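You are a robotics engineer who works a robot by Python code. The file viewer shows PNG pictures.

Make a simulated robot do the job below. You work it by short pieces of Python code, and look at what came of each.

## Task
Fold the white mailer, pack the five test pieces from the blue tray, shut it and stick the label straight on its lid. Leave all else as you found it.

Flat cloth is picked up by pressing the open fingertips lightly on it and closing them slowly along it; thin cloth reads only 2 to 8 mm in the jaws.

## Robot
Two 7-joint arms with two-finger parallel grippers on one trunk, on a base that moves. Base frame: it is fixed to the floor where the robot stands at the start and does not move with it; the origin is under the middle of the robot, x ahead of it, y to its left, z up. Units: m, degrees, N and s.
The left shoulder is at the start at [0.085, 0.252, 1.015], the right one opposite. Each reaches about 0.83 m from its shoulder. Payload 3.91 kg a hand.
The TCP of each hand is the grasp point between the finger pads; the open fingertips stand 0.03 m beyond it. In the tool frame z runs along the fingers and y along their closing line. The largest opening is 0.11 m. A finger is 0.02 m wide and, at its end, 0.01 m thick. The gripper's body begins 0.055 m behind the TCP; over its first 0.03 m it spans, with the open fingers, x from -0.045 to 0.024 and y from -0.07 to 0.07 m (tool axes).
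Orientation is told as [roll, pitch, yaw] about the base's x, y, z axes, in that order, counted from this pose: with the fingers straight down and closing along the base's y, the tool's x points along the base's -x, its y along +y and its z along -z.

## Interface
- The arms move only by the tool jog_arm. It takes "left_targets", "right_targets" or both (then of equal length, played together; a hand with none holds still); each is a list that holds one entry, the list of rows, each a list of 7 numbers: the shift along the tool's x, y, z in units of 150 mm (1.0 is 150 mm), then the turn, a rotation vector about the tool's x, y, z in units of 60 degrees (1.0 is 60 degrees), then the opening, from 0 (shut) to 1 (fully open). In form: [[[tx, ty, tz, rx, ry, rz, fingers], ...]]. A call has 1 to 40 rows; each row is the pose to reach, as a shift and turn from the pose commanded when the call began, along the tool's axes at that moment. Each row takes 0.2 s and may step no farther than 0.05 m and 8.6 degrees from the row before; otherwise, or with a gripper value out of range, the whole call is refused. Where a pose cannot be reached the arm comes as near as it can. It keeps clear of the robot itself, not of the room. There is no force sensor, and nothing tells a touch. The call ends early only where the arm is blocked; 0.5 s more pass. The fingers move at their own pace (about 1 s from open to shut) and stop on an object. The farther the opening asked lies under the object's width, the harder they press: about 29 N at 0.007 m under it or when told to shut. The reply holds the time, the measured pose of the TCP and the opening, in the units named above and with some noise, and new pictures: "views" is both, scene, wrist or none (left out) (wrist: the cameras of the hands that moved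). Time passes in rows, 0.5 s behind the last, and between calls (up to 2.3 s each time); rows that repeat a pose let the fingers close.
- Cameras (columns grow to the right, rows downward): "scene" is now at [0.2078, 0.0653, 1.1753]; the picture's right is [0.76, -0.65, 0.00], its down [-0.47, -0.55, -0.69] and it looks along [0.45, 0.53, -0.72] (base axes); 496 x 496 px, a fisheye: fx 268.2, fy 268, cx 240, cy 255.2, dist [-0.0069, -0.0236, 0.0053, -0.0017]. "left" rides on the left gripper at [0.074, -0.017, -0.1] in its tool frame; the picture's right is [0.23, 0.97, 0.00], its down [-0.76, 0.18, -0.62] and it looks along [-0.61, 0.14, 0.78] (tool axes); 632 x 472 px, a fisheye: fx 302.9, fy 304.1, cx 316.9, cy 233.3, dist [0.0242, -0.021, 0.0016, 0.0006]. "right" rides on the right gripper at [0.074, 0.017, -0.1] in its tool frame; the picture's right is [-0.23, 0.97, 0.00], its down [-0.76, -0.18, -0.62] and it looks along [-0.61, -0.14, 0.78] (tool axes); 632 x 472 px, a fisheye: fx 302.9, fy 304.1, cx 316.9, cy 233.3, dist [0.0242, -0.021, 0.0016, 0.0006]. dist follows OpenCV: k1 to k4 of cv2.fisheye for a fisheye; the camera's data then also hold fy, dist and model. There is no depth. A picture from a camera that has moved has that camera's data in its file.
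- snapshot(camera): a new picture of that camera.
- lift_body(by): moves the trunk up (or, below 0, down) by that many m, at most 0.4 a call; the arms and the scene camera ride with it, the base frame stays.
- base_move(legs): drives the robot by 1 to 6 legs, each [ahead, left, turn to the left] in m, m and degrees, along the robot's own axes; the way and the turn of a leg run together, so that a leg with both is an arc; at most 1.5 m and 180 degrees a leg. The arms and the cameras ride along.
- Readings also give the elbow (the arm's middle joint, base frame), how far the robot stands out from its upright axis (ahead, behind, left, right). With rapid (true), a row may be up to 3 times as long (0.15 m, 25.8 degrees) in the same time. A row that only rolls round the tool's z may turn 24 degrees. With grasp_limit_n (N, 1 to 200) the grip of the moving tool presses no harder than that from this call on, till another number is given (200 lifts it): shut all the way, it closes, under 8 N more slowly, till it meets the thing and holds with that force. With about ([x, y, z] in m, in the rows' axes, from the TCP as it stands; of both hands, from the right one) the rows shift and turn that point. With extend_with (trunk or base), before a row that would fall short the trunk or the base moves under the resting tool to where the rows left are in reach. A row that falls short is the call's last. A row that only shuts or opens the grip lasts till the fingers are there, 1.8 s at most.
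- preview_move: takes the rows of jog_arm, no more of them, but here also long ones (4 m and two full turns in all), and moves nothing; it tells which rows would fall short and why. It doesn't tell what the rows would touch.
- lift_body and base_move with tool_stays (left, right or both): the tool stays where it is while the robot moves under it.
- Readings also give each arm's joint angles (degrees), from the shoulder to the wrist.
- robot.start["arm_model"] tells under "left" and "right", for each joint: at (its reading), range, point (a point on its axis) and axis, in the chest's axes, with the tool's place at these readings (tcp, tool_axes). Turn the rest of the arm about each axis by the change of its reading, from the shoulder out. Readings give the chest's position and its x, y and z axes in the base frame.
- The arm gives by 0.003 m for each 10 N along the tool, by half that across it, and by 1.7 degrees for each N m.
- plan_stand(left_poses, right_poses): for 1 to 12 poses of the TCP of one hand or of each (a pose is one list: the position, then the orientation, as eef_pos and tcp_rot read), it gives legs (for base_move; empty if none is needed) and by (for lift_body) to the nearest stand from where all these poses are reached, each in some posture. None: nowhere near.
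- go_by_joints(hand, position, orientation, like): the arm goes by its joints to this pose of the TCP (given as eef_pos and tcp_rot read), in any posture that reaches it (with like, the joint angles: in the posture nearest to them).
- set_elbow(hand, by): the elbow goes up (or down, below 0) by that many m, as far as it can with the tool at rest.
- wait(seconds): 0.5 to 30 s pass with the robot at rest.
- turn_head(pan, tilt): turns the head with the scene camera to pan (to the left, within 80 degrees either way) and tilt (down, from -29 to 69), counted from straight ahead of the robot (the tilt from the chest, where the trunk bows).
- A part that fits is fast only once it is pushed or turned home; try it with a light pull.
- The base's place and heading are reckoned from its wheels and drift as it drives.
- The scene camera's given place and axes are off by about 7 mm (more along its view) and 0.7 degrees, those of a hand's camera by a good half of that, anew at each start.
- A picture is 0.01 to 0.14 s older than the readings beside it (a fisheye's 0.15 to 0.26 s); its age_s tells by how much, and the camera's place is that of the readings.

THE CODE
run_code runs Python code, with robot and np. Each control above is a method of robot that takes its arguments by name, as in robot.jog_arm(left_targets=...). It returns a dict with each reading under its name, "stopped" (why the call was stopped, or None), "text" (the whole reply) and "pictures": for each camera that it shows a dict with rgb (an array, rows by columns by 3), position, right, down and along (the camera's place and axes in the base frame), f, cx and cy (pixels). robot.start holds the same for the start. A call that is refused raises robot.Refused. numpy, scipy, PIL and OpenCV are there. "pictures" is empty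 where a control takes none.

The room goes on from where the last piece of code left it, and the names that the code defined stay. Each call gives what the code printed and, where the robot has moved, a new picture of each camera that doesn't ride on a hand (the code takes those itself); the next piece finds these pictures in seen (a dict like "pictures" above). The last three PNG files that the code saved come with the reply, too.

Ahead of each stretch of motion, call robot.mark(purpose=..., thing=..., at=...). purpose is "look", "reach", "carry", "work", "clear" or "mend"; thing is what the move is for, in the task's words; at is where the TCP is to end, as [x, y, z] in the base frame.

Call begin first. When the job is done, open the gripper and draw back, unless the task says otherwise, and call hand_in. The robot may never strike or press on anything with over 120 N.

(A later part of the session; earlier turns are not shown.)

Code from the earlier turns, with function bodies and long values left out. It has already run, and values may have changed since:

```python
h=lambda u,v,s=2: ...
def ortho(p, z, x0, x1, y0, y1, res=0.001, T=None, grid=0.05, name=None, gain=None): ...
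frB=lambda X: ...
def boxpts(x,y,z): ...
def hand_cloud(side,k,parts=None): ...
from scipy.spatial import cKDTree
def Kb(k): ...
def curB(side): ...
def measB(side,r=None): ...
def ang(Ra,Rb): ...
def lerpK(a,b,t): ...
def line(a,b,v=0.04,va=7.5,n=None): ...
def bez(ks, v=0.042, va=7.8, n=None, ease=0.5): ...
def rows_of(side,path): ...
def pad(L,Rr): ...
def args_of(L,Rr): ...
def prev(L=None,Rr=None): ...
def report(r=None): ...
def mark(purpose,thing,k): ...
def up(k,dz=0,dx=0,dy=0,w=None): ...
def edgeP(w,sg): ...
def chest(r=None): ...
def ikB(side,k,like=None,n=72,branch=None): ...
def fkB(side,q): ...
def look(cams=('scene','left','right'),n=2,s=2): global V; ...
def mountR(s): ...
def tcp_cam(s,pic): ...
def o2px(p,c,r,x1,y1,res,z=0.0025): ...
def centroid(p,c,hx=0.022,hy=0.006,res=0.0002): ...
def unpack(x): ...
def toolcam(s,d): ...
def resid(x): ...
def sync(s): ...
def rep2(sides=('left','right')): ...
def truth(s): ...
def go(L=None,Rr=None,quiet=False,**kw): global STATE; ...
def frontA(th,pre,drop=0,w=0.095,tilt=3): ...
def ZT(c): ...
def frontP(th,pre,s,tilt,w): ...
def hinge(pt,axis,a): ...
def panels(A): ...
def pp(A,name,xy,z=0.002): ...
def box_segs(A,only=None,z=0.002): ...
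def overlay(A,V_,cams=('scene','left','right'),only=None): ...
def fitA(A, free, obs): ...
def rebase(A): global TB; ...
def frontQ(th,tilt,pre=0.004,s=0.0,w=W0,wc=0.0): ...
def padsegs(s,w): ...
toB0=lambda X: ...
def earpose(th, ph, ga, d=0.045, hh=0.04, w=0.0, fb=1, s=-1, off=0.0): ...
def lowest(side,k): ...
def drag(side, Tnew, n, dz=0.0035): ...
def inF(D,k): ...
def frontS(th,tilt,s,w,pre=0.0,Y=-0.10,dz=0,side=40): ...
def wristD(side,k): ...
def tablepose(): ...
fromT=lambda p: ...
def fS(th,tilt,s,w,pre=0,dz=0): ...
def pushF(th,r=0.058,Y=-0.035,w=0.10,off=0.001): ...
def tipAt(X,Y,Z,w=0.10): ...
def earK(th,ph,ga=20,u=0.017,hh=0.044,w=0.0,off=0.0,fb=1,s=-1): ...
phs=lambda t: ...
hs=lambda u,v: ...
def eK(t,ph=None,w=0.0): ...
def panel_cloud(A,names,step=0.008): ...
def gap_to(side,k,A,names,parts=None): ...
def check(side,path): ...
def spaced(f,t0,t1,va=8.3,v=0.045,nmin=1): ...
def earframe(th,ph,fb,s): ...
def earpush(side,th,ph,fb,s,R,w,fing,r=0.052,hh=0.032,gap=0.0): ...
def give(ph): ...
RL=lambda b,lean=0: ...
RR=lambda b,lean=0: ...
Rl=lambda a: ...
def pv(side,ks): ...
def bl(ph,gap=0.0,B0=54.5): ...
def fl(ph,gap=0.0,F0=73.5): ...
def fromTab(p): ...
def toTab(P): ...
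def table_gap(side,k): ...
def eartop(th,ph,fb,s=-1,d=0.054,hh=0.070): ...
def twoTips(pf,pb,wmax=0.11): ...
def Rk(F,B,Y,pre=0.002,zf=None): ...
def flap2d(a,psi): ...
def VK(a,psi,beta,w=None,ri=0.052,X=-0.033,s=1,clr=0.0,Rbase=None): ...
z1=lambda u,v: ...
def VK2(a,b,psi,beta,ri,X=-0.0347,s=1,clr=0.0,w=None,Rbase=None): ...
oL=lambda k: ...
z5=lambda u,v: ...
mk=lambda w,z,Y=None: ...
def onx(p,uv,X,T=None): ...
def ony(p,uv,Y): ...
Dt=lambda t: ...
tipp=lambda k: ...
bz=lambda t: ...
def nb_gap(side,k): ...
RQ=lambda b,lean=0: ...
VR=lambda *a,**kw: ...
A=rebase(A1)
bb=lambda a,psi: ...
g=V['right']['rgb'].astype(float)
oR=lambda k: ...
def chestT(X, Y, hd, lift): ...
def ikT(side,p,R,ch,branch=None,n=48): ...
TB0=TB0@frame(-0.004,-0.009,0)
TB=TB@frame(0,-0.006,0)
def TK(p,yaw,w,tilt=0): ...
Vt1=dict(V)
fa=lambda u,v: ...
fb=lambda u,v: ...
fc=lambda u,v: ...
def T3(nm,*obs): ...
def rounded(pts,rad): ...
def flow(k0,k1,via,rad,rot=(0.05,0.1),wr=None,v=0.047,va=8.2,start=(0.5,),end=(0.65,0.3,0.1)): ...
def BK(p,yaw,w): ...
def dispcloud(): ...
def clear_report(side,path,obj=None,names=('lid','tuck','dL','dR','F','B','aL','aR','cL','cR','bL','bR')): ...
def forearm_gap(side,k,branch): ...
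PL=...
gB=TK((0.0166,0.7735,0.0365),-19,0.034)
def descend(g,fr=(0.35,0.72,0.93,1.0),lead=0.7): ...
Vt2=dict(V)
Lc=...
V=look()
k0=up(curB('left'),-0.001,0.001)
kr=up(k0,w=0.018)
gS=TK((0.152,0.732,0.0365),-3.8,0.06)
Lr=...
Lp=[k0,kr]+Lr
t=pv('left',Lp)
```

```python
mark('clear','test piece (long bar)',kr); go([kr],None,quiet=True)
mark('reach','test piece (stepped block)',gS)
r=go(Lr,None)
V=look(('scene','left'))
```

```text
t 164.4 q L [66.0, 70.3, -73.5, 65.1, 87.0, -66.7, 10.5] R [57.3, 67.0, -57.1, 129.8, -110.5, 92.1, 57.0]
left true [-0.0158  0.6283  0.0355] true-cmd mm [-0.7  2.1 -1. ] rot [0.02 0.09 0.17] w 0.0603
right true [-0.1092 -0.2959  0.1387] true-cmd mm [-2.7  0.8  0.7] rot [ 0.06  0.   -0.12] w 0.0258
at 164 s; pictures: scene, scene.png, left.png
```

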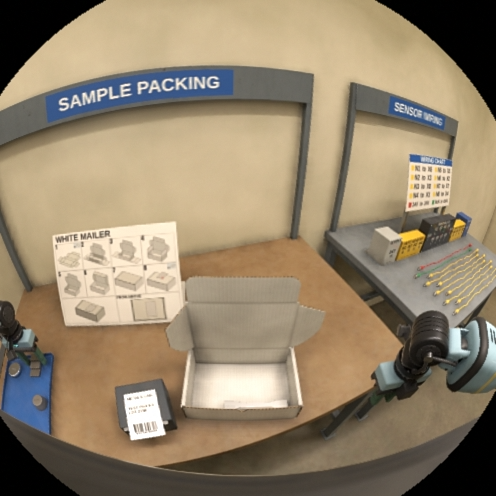

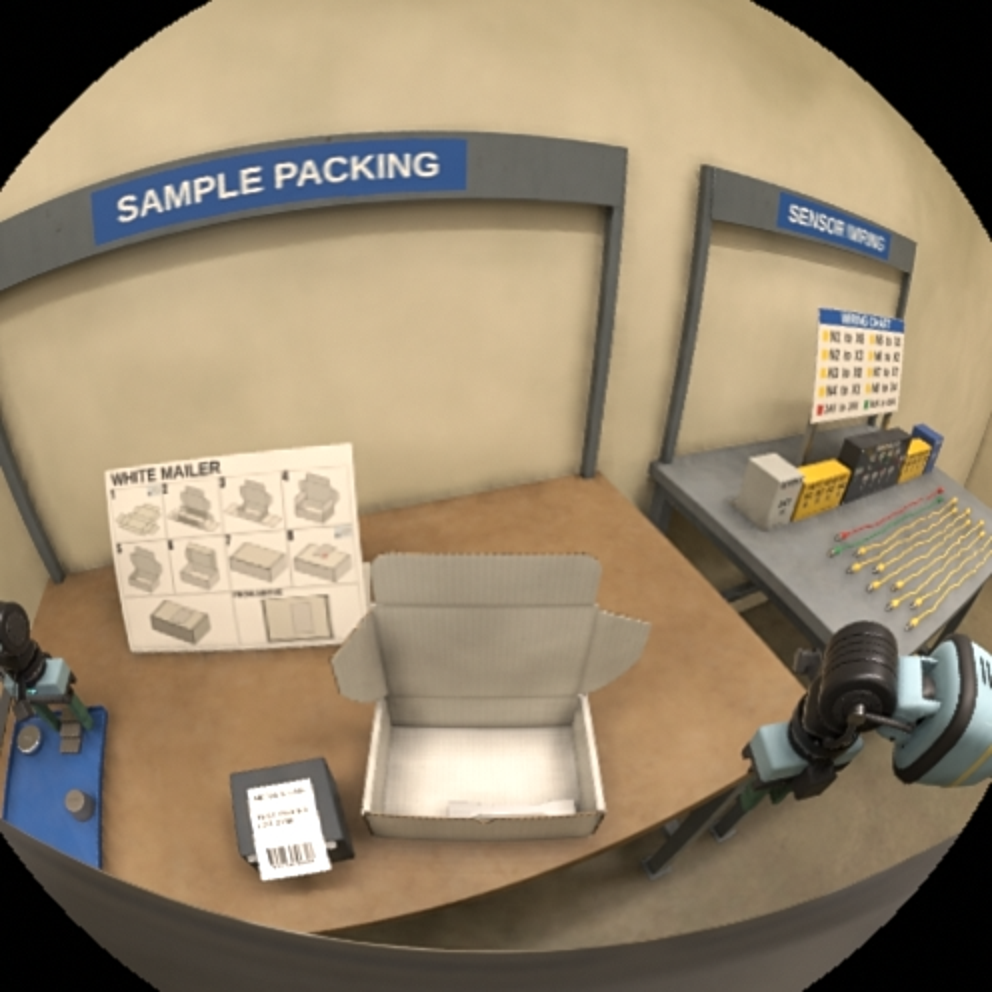

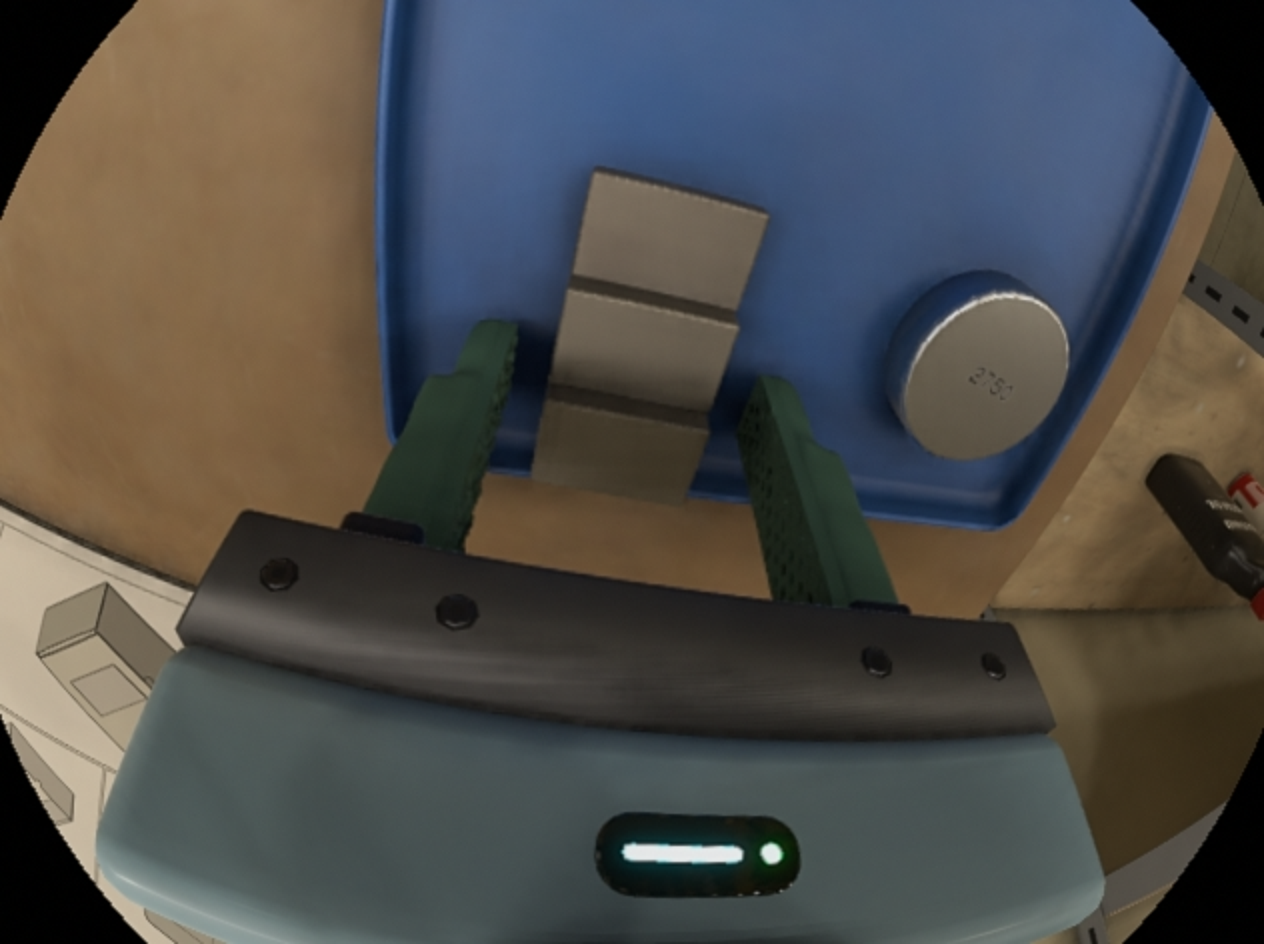

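```python
Vt3=dict(V)
r=go([up(gS,w=0)],None)
T3('disc',(Vt3['left'],h(990,382)),(Vt1['scene'],fc(175,286)))
ortho(Vt3['left'],0.018,0.06,0.2,0.76,0.9,res=0.0002,T=TB0,name='o.png',grid=0.01)
k0=curB('left'); PL['step']=BK((0.02,-0.072,0.0337),0,0)
Lc=flow(k0,PL['step'],[k0[0]+[0,0,0.1],(-0.06,0.17,0.14),(-0.03,0.02,0.14),PL['step'][0]+[0,0,0.105]],[(0.07,0.12),0.06,0.05,(0.05,0.035)],rot=(0.06,0.3))
obj=boxpts([-.028,.047],[-.02,.02],[.01,.032])
print(len(Lc),check('left',Lc)); clear_report('left',Lc,obj); print(pv('left',Lc))
for k in Lc[-9:]: print(k[0])
```

```text
t 165.5 q L [66.0, 70.3, -73.6, 65.2, 87.0, -66.6, 10.6] R [57.3, 67.0, -57.1, 129.8, -110.5, 92.1, 57.0]
left true [-0.0157  0.628   0.0356] true-cmd mm [-0.7  1.7 -0.9] rot [0.08 0.06 0.14] w 0.0396
right true [-0.1092 -0.296   0.1386] true-cmd mm [-2.7  0.7  0.6] rot [ 0.05  0.01 -0.12] w 0.0258
disc [0.1301 0.8265 0.0162] [array([0.1, 0. ]), array([0., 0.])]
21 []
gap box  [403, 391, 353, 309, 265, 220, 174, 128, 82, 42, 34, 31, 28, 26, 33, 42, 22, 17, 17, 15, 11]
gap disp [259, 258, 232, 197, 157, 114, 75, 43, 35, 35, 35, 35, 40, 74, 117, 162, 196, 184, 175, 173, 172]
every row is in reach
[-0.0477  0.1087  0.14  ]
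[-0.0385  0.0626  0.14  ]
[-0.0251  0.0177  0.1398]
[-0.0056 -0.0249  0.1394]
[ 0.0156 -0.0639  0.1274]
[ 0.02  -0.072  0.083]
[ 0.02   -0.072   0.0525]
[ 0.02   -0.072   0.0384]
[ 0.02   -0.072   0.0337]
at 166 s; pictures: scene, o.png
```

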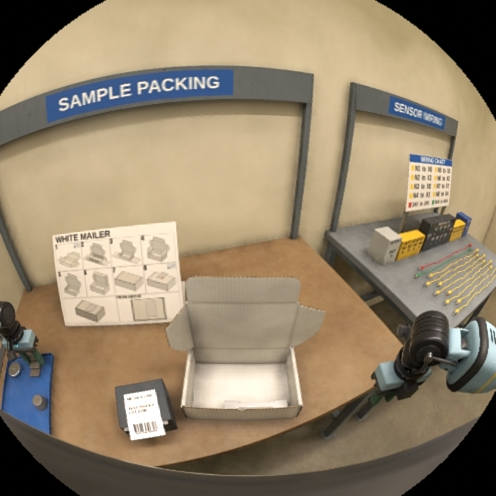

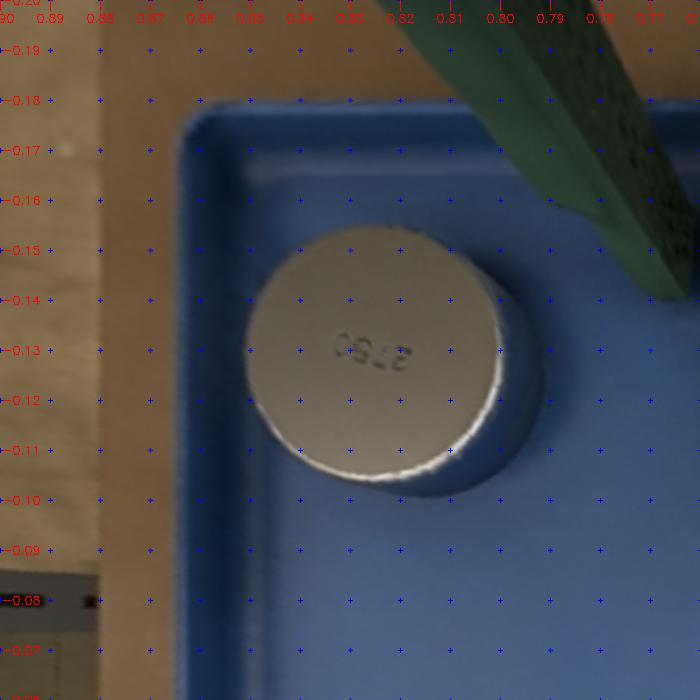

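```python
mark('carry','test piece (stepped block)',PL['step'])
r=go(Lc,None)
V=look(('scene','left'))
```

```text
t 170.0 q L [75.8, -5.8, -84.7, 60.7, 61.3, -83.1, 67.8] R [57.1, 66.9, -57.3, 129.6, -110.6, 92.0, 57.0]
left true [ 0.0196 -0.071   0.0341] true-cmd mm [-0.4  1.   0.4] rot [-0.12  0.11  0.24] w 0.0396
right true [-0.1093 -0.2959  0.1387] true-cmd mm [-2.8  0.8  0.7] rot [ 0.05 -0.   -0.12] w 0.0258
at 170 s; pictures: scene, scene.png, left.png
```

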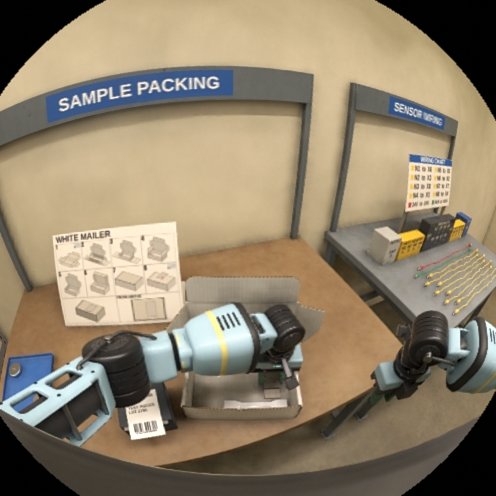

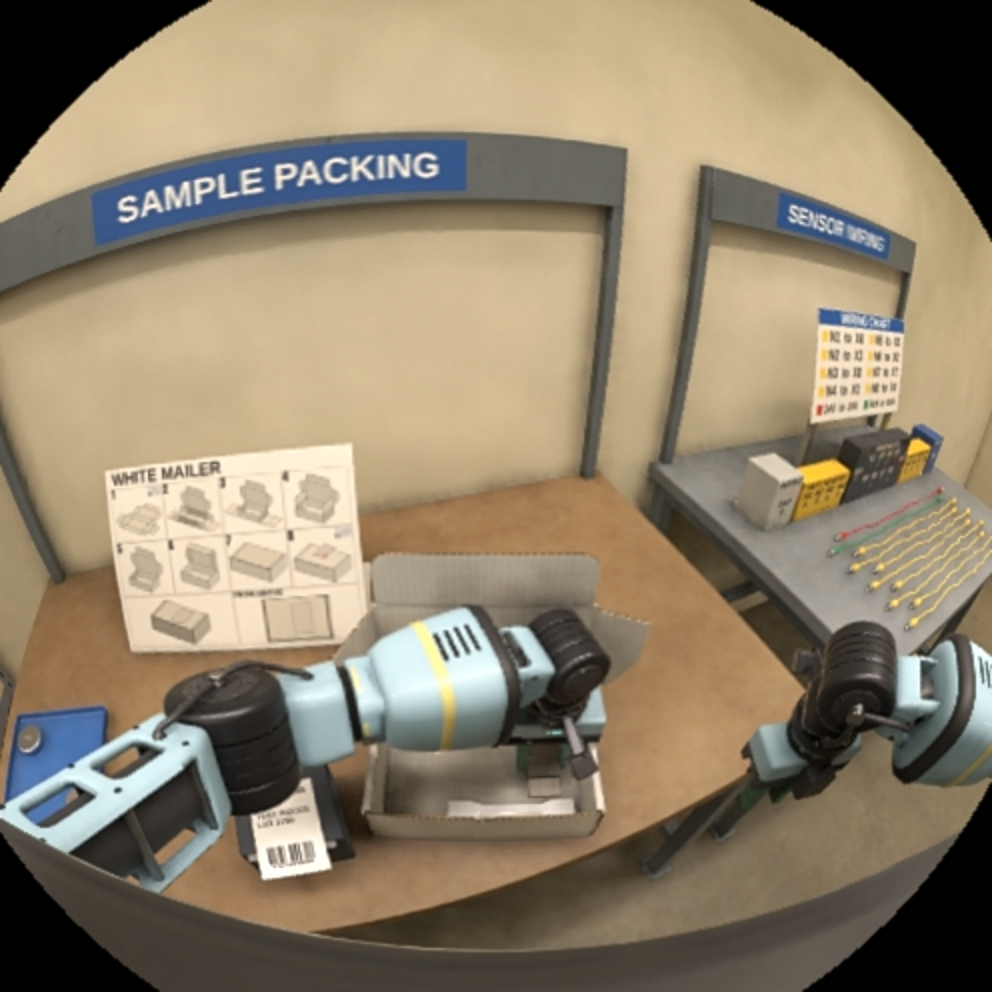

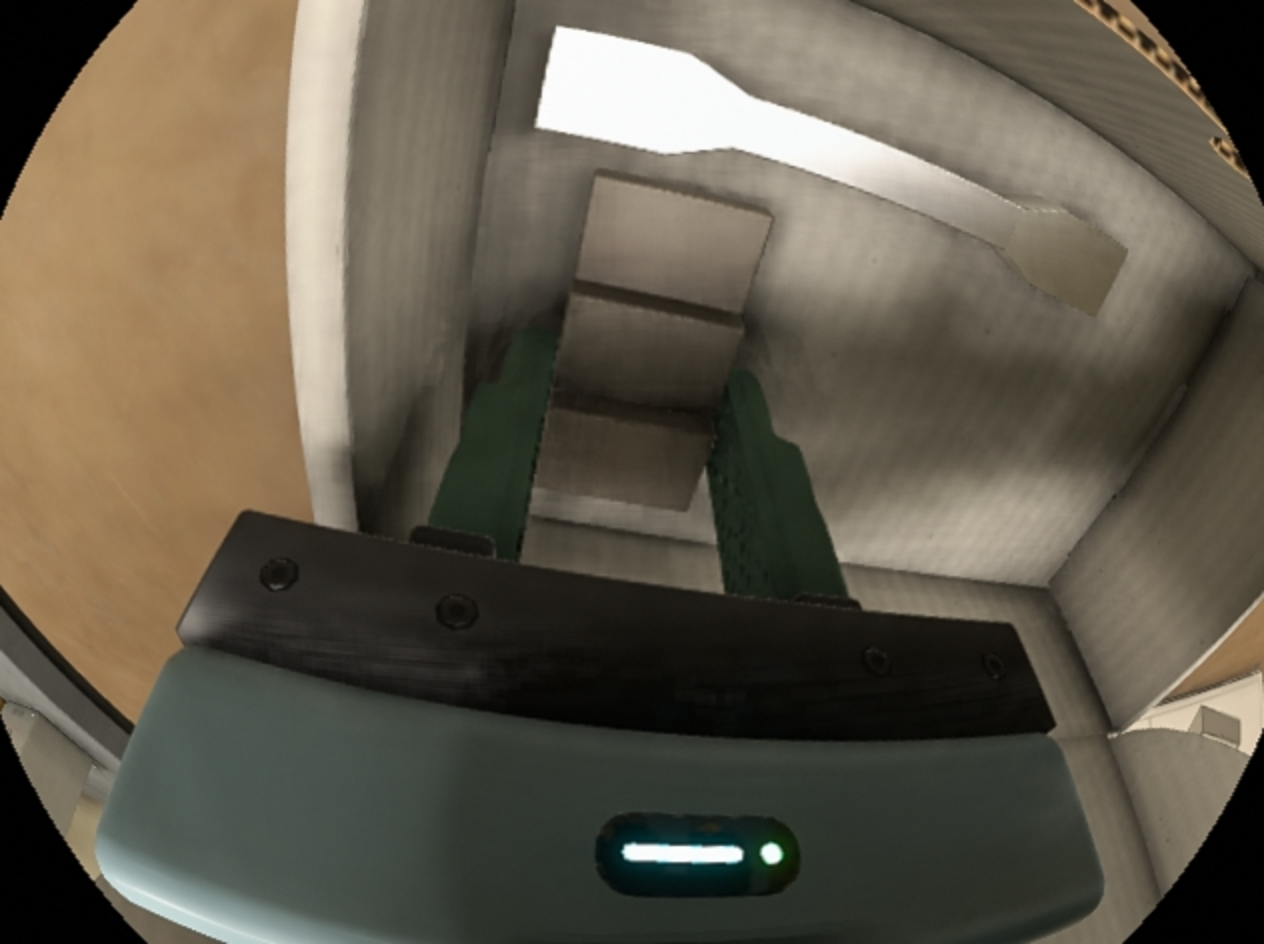

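```python
Vb1=dict(look(('left',),n=5))
ortho(Vb1['left'],0.002,-0.1,0.1,-0.15,0.15,res=0.00025,T=TB,name='o.png',grid=0.02)
kr=up(curB('left'),w=0.047)
gD=TK((0.130,0.8250,0.0375),-55,0.066)
Lr=flow(kr,gD,[kr[0]+[0,0,0.1],(-0.035,0.02,0.135),(-0.075,0.17,0.135),gD[0]+[0,0,0.09]],[(0.04,0.04),0.05,0.06,(0.1,0.05)],rot=(0.25,0.08),wr=(0.12,0.15))
print(len(Lr),check('left',[kr]+Lr)); clear_report('left',Lr); print(pv('left',[kr]+Lr)); print(wristD('left',gD),ikB('left',gD,branch=-1))
```

```text
23 []
gap box  [9, 16, 33, 56, 45, 28, 29, 27, 56, 76, 105, 143, 185, 228, 272, 316, 361, 406, 451, 480, 481, 482, 482]
gap disp [176, 191, 184, 139, 95, 53, 33, 32, 32, 31, 31, 35, 68, 110, 154, 192, 230, 271, 309, 329, 325, 324, 323]
every row is in reach
0.5944073237183584 (53, array([ 68.,  75., -82.,  56.,  98., -62., -56.]), array([-0.31,  0.58,  0.37]))
at 170 s; pictures: scene, left.png, o.png
```

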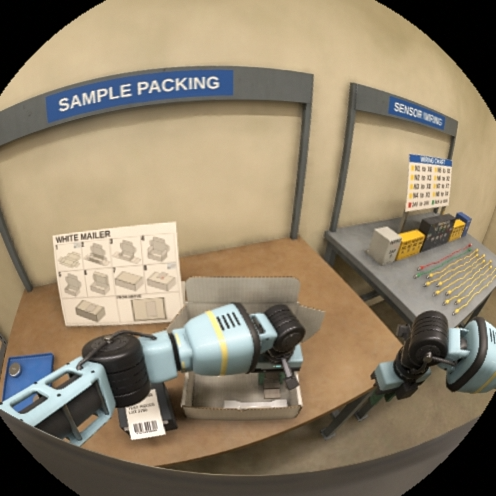

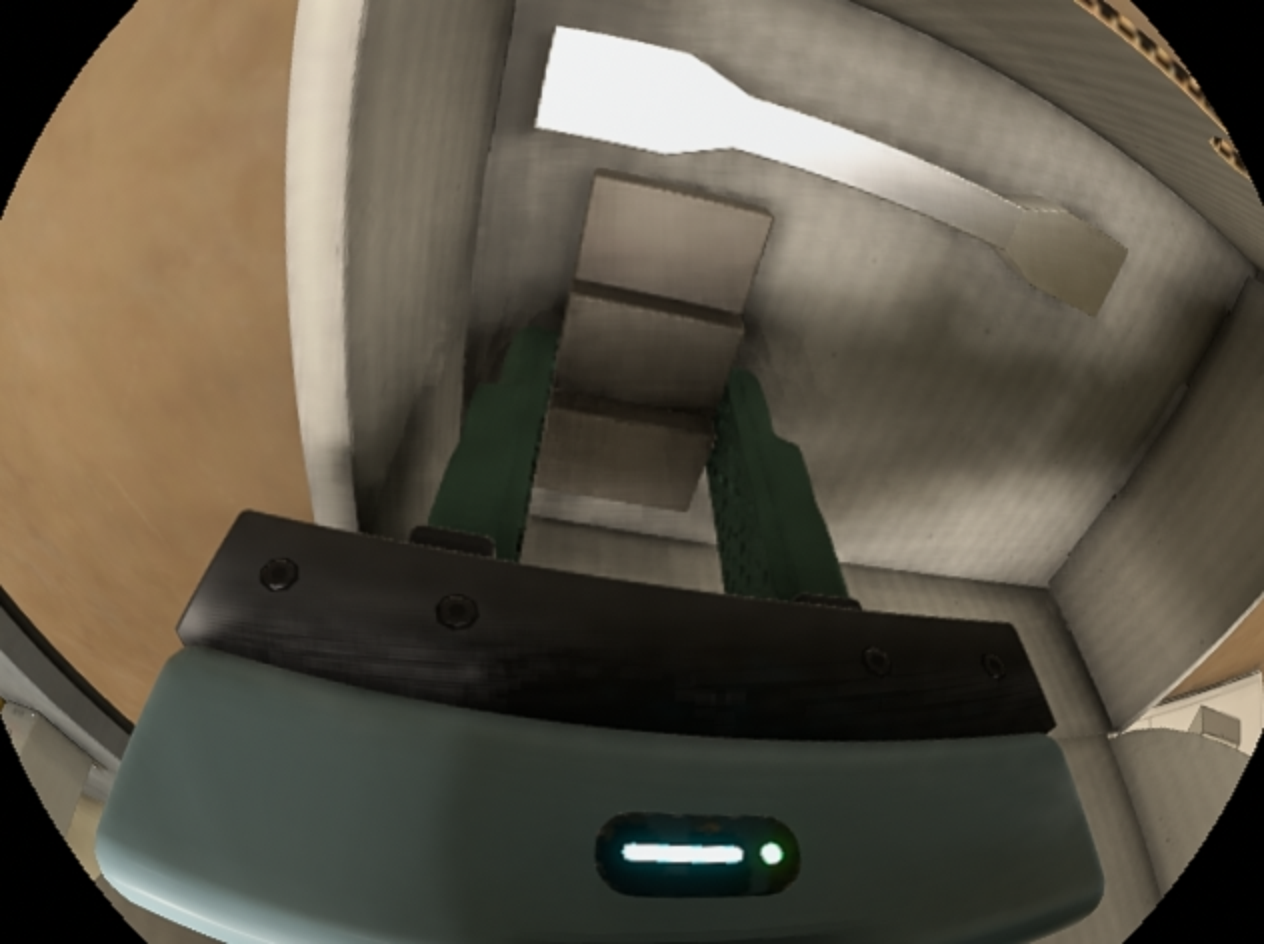

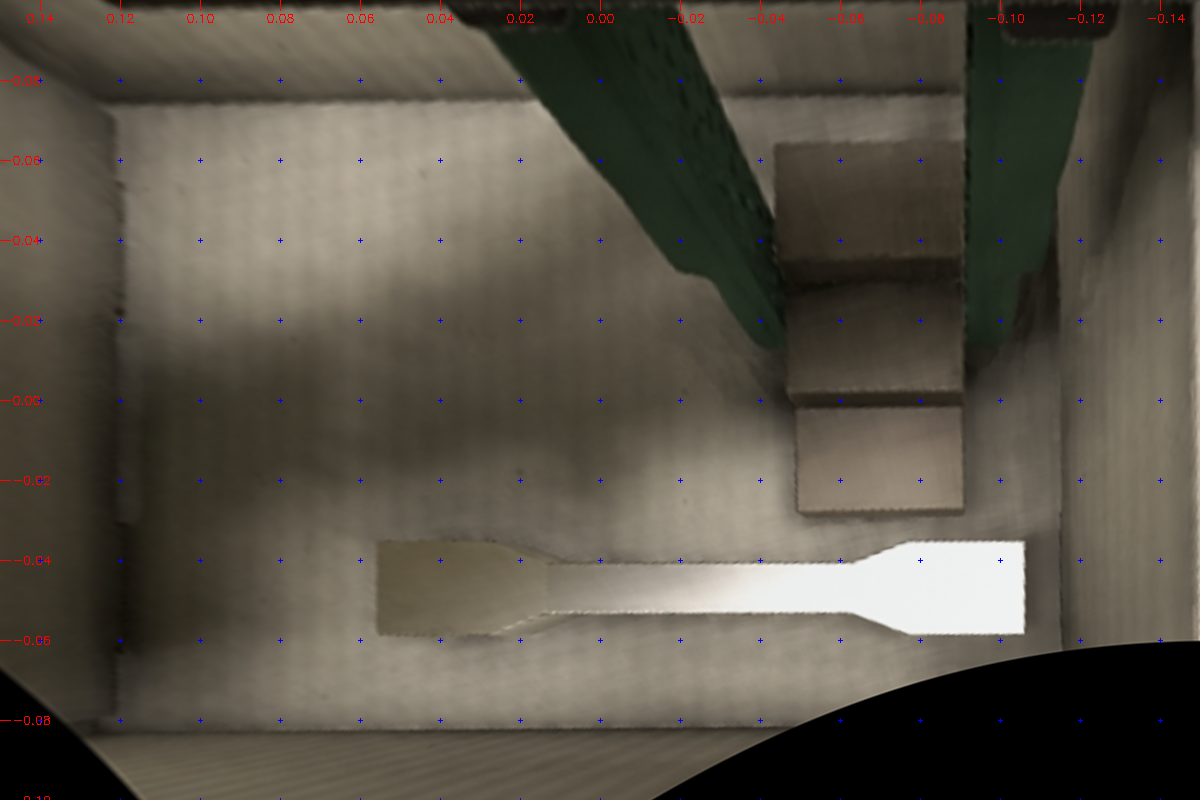

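```python
mark('clear','test piece (stepped block)',kr); go([kr],None,quiet=True)
mark('reach','test piece (disc)',gD)
r=go(Lr,None)
V=look(('scene','left'))
```

```text
t 175.5 q L [64.5, 74.9, -77.8, 56.1, 96.7, -62.9, -56.0] R [56.9, 66.8, -57.5, 129.4, -110.7, 91.9, 56.9]
left true [-0.0682  0.7047  0.0362] true-cmd mm [-0.7 -1.4 -1.3] rot [0.1  0.18 0.02] w 0.0666
right true [-0.1092 -0.2959  0.1387] true-cmd mm [-2.7  0.8  0.7] rot [ 0.06  0.   -0.11] w 0.0258
at 176 s; pictures: scene, scene.png, left.png
```

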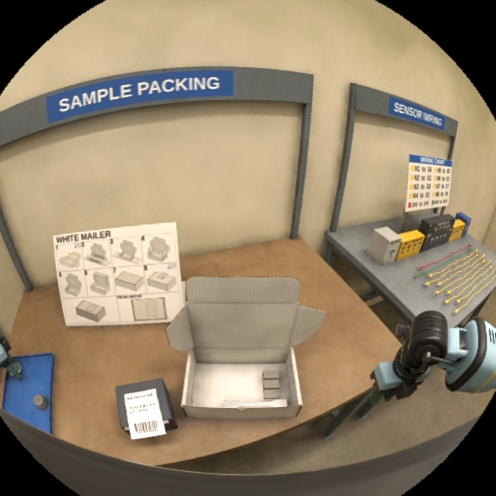

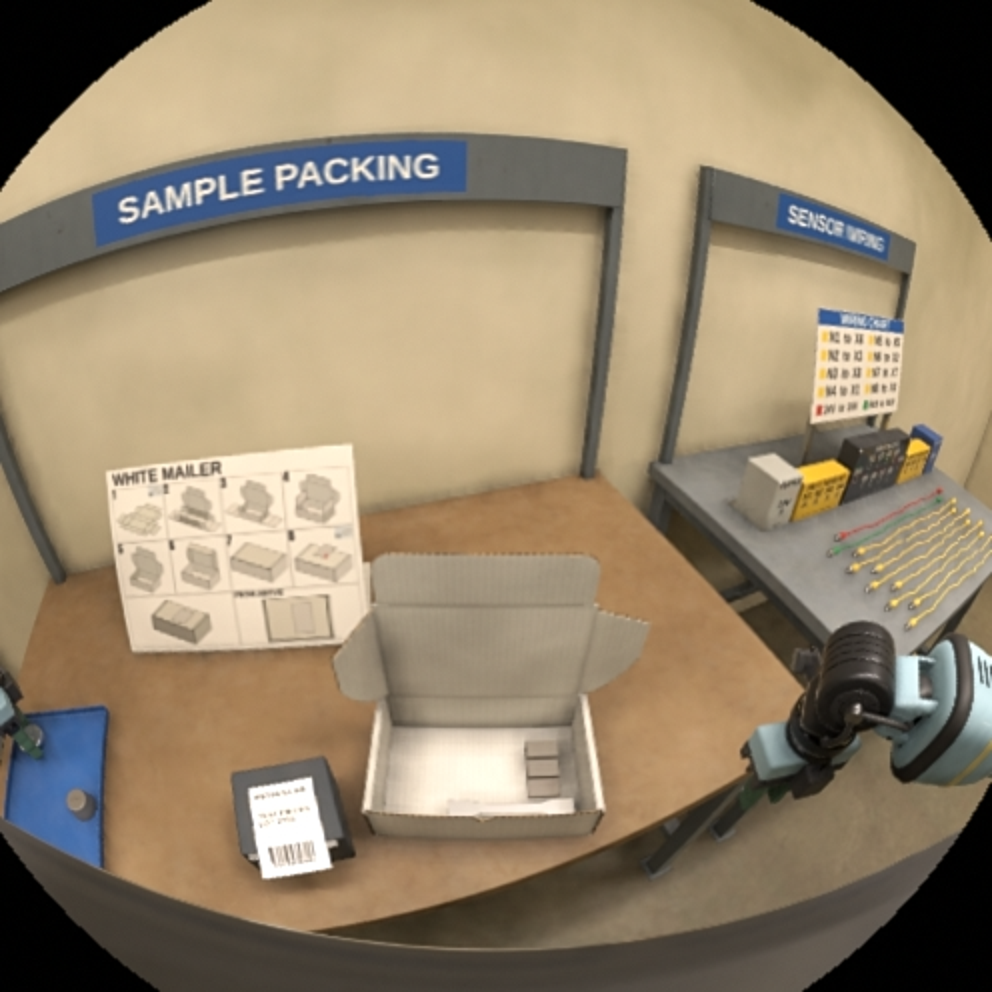

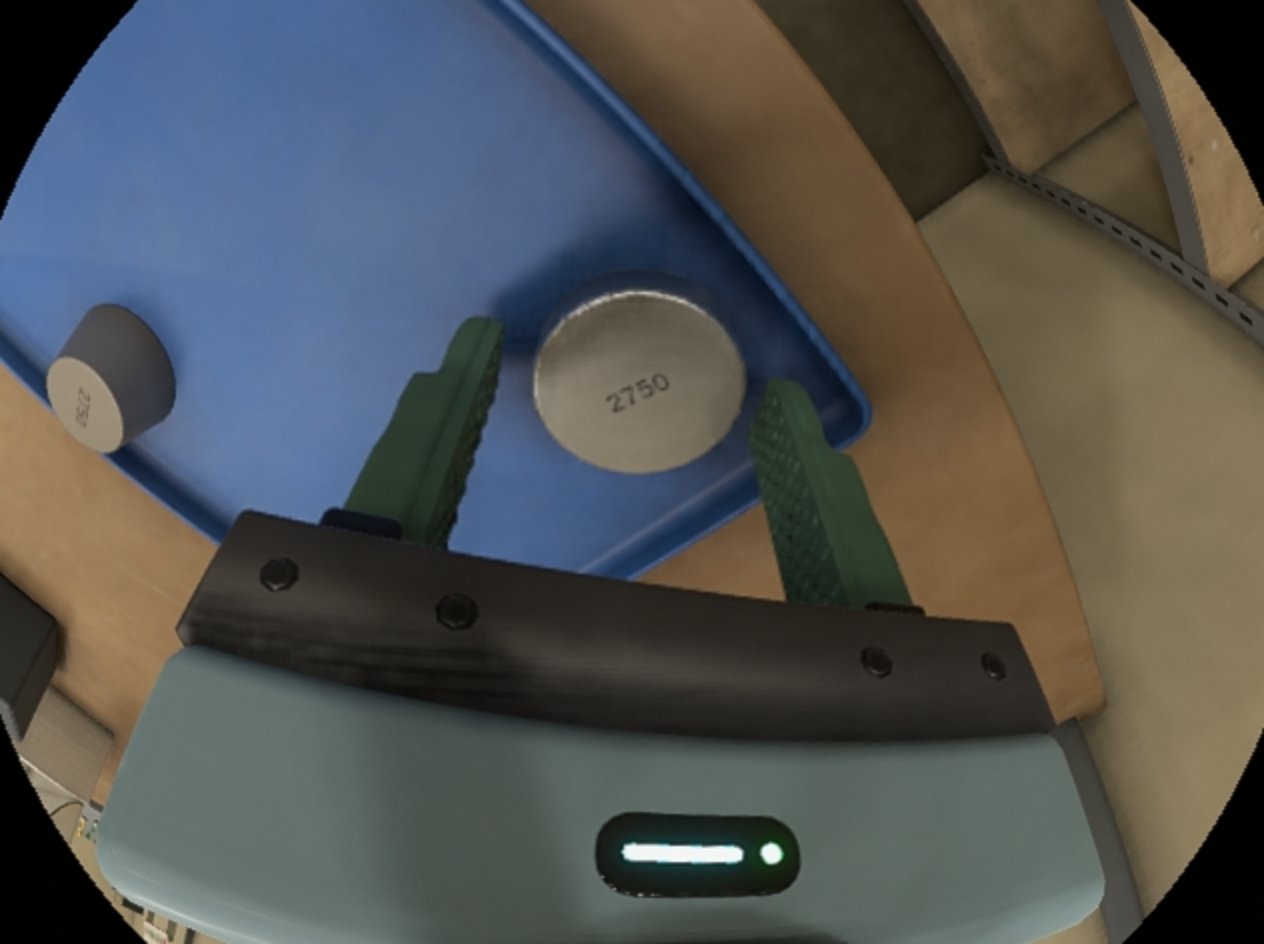

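```python
Vt4=dict(V)
r=go([up(gD,w=0)],None,quiet=True); print(r['left_width']); assert 0.046<r['left_width']<0.052
k0=curB('left'); PL['disc']=BK((0.017,-0.005,0.0345),0,0)
Lc=flow(k0,PL['disc'],[k0[0]+[0,0,0.1],(-0.07,0.17,0.14),(-0.035,0.05,0.14),PL['disc'][0]+[0,0,0.1]],[(0.07,0.12),0.06,0.04,(0.035,0.035)],rot=(0.06,0.3))
obj=boxpts([-.025,.025],[-.025,.025],[.02,.032])
print(len(Lc),check('left',Lc)); clear_report('left',Lc,obj); t=pv('left',Lc); print(t)
tb=cKDTree(panel_cloud(A,['lid','tuck','dL'])); g=min(tb.query(hand_cloud('left',k))[0].min() for k in Lc); print(g)
assert 'every row' in t and g>0.012 and not check('left',Lc)
mark('carry','test piece (disc)',PL['disc'])
r=go(Lc,None)
V=look(('scene','left'))
```

```text
0.0528
Traceback (most recent call last):
  File "code150", line 2, in <module>
    r=go([up(gD,w=0)],None,quiet=True); print(r['left_width']); assert 0.046<r['left_width']<0.052
                                                                       ^^^^^^^^^^^^^^^^^^^^^^^^^^^
AssertionError
at 177 s; pictures: scene
```

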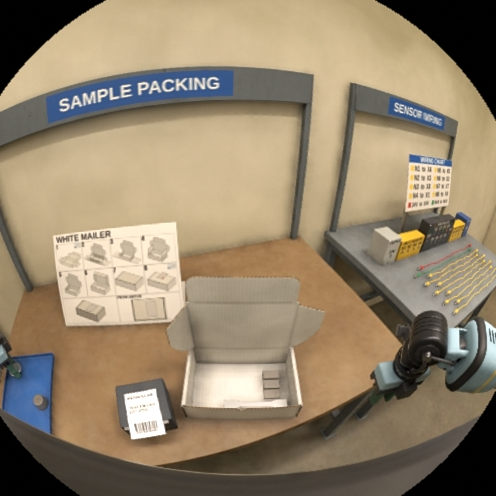

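```python
V=look(('left',)); rep2(('left',))
k0=curB('left'); PL['disc']=BK((0.017,-0.004,0.0345),0,0)
Lc=flow(k0,PL['disc'],[k0[0]+[0,0,0.1],(-0.07,0.17,0.14),(-0.035,0.05,0.14),PL['disc'][0]+[0,0,0.1]],[(0.07,0.12),0.06,0.04,(0.035,0.035)],rot=(0.06,0.3))
obj=boxpts([-.025,.025],[-.025,.025],[.02,.032])
print(len(Lc),check('left',Lc)); clear_report('left',Lc,obj); t=pv('left',Lc); print(t)
```

```text
left true [-0.068   0.7047  0.0365] true-cmd mm [-0.5 -1.4 -1. ] rot [0.13 0.14 0.02] w 0.0528
22 []
gap box  [481, 470, 433, 389, 344, 300, 256, 213, 170, 129, 91, 61, 51, 31, 31, 23, 40, 26, 20, 20, 20, 20]
gap disp [326, 324, 296, 259, 221, 186, 149, 106, 66, 38, 35, 35, 35, 35, 38, 68, 108, 143, 125, 113, 109, 108]
every row is in reach
at 177 s; pictures: scene, left.png
```

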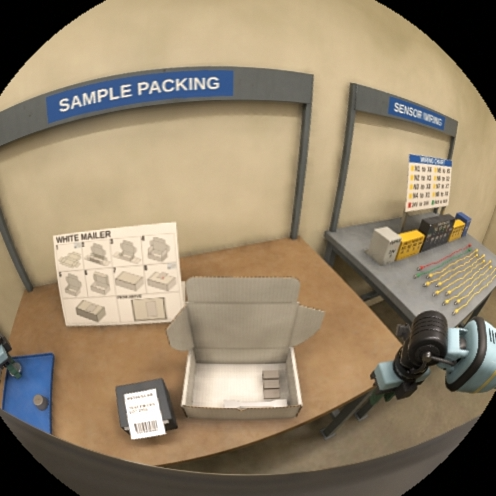

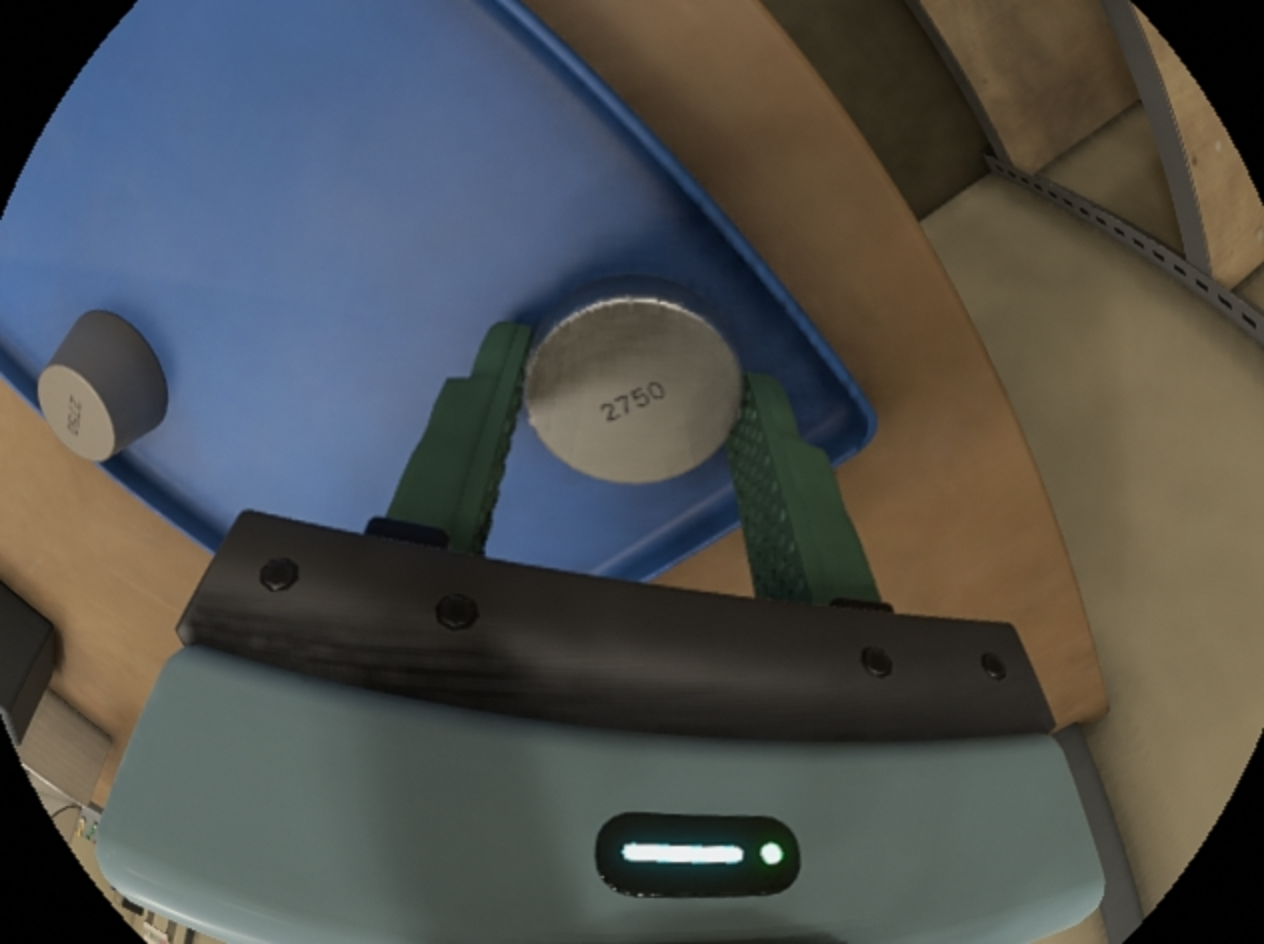

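```python
Vt4=dict(V)
mark('carry','test piece (disc)',PL['disc'])
r=go(Lc,None)
V=look(('scene','left'))
T3('cone',(Vt4['left'],h(76,413)),(Vt2['left'],h(338,425)))
T3('cube fr',(Vt1['left'],fb(986,166)),(Vt2['left'],h(843,28)))
T3('cube fl',(Vt1['left'],fb(1236,203)),(Vt2['left'],h(999,67)))
```

```text
t 181.4 q L [75.6, 6.4, -85.2, 74.8, 61.9, -84.0, 69.3] R [57.1, 66.9, -57.2, 129.7, -110.6, 92.0, 57.0]
left true [ 0.0179 -0.0037  0.0349] true-cmd mm [0.9 0.3 0.4] rot [ 0.15 -0.08  0.05] w 0.0528
right true [-0.1096 -0.2959  0.1387] true-cmd mm [-3.   0.8  0.8] rot [ 0.04 -0.01 -0.12] w 0.0258
cone [0.0095 0.7039 0.0281] [array([ 0.2, -1.2]), array([-0.9,  1.2])]
cube fr [-0.0638  0.8181  0.0338] [array([-0., -0.]), array([0., 0.])]
cube fl [-0.0595  0.8523  0.0288] [array([-0.2, -0.5]), array([0.2, 0.9])]
at 181 s; pictures: scene, scene.png, left.png
```

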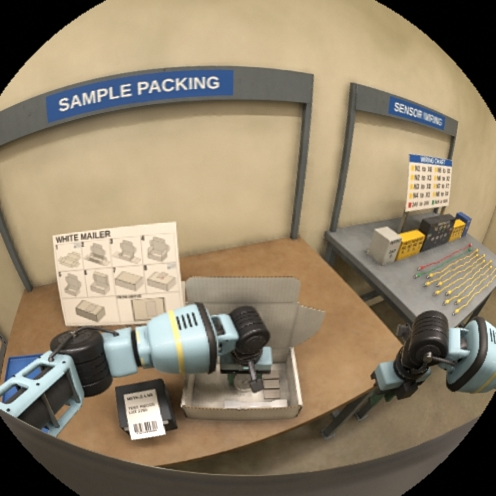

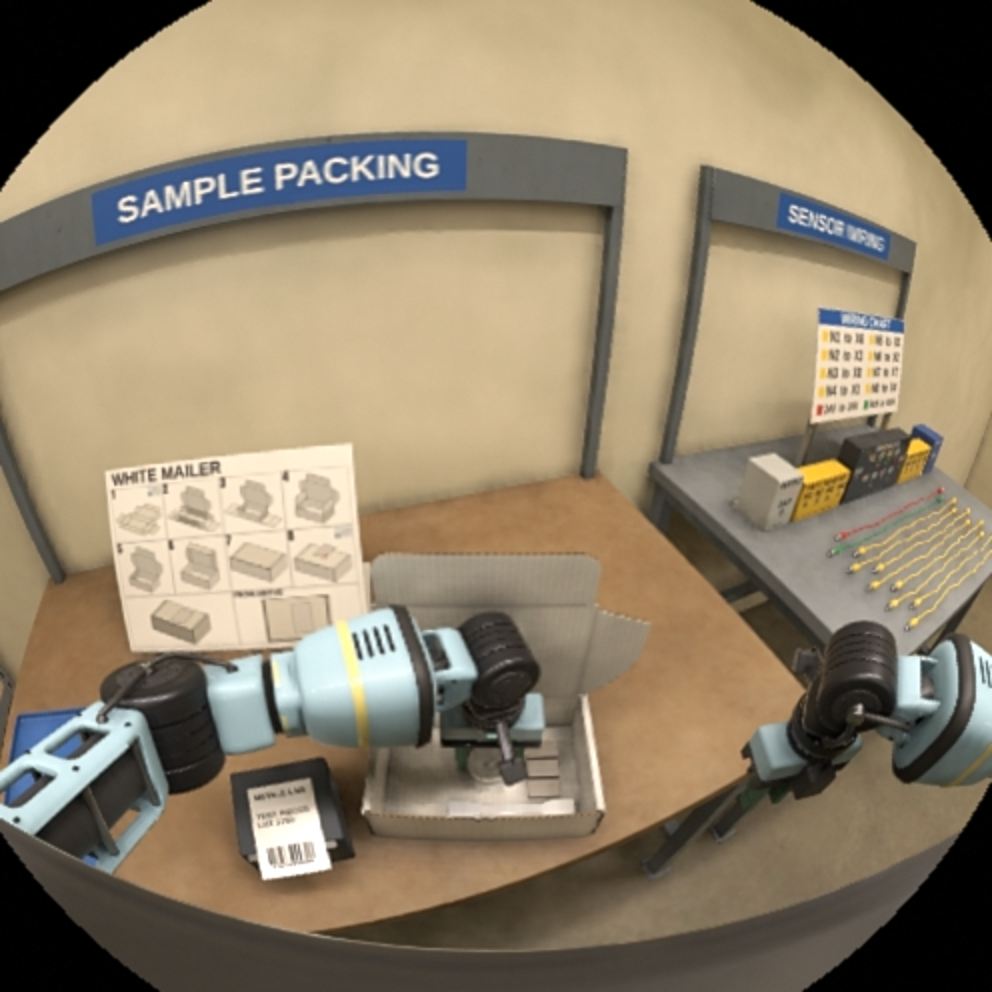

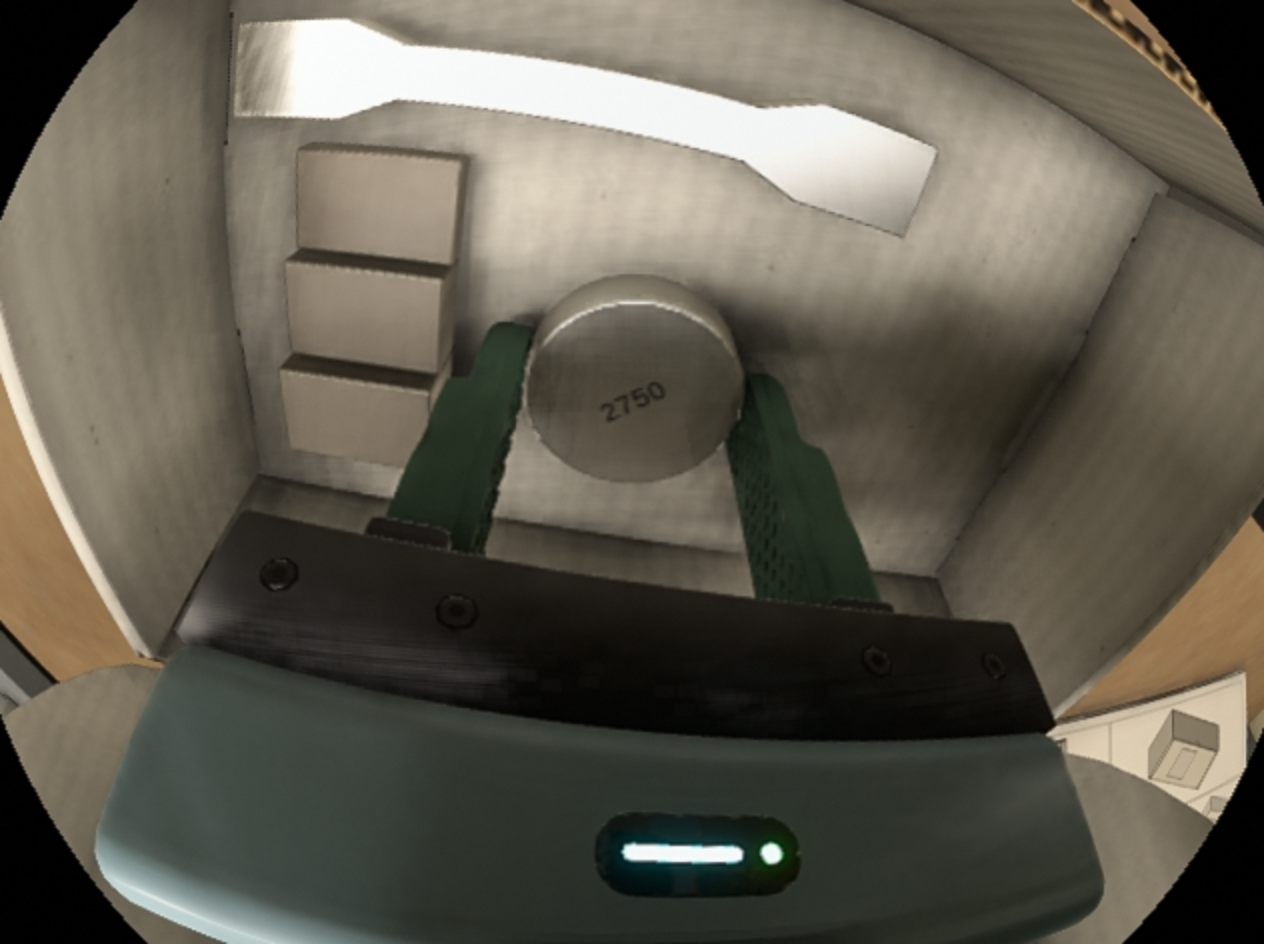

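```python
Vb2=dict(look(('left',),n=4))
def attip(k): return (k[0]-k[1]@np.array([0,0,0.03]),k[1],k[2])
kr=up(curB('left'),w=0.06)
gC=attip(TK((0.010,0.7035,0.0095),-70,0.064,tilt=12))
Lr=flow(kr,gC,[kr[0]+[0,0,0.1],(-0.04,0.055,0.135),(-0.075,0.17,0.135),gC[0]+[0,0,0.09]],[(0.04,0.035),0.035,0.06,(0.08,0.05)],rot=(0.2,0.08),wr=(0.12,0.15))
print(len(Lr),check('left',[kr]+Lr)); clear_report('left',Lr); t=pv('left',[kr]+Lr); print(t)
tb=cKDTree(panel_cloud(A,['lid','tuck','dL'])); g=min(tb.query(hand_cloud('left',k))[0].min() for k in Lr); print(g)
assert 'every row' in t and g>0.012 and not check('left',[kr]+Lr)
mark('clear','test piece (disc)',kr); go([kr],None,quiet=True)
mark('reach','test piece (cone)',gC)
r=go(Lr,None)
V=look(('scene','left'))
```

```text
19 []
gap box  [20, 21, 39, 34, 27, 29, 28, 56, 97, 141, 182, 225, 270, 315, 357, 375, 371, 370, 370]
gap disp [114, 136, 120, 80, 43, 32, 31, 30, 30, 30, 43, 81, 125, 170, 214, 227, 220, 217, 216]
every row is in reach
0.020729923071619867
t 186.3 q L [64.4, 93.6, -91.4, 101.4, 94.6, -40.6, -47.2] R [56.7, 66.7, -57.6, 129.2, -110.8, 91.8, 56.8]
left true [-0.1433  0.5551  0.0386] true-cmd mm [-0.6 -0.6 -0.3] rot [ 0.17 -0.29  0.13] w 0.0638
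right true [-0.1091 -0.296   0.1387] true-cmd mm [-2.6  0.7  0.7] rot [ 0.06 -0.   -0.12] w 0.0258
at 186 s; pictures: scene, scene.png, left.png
```

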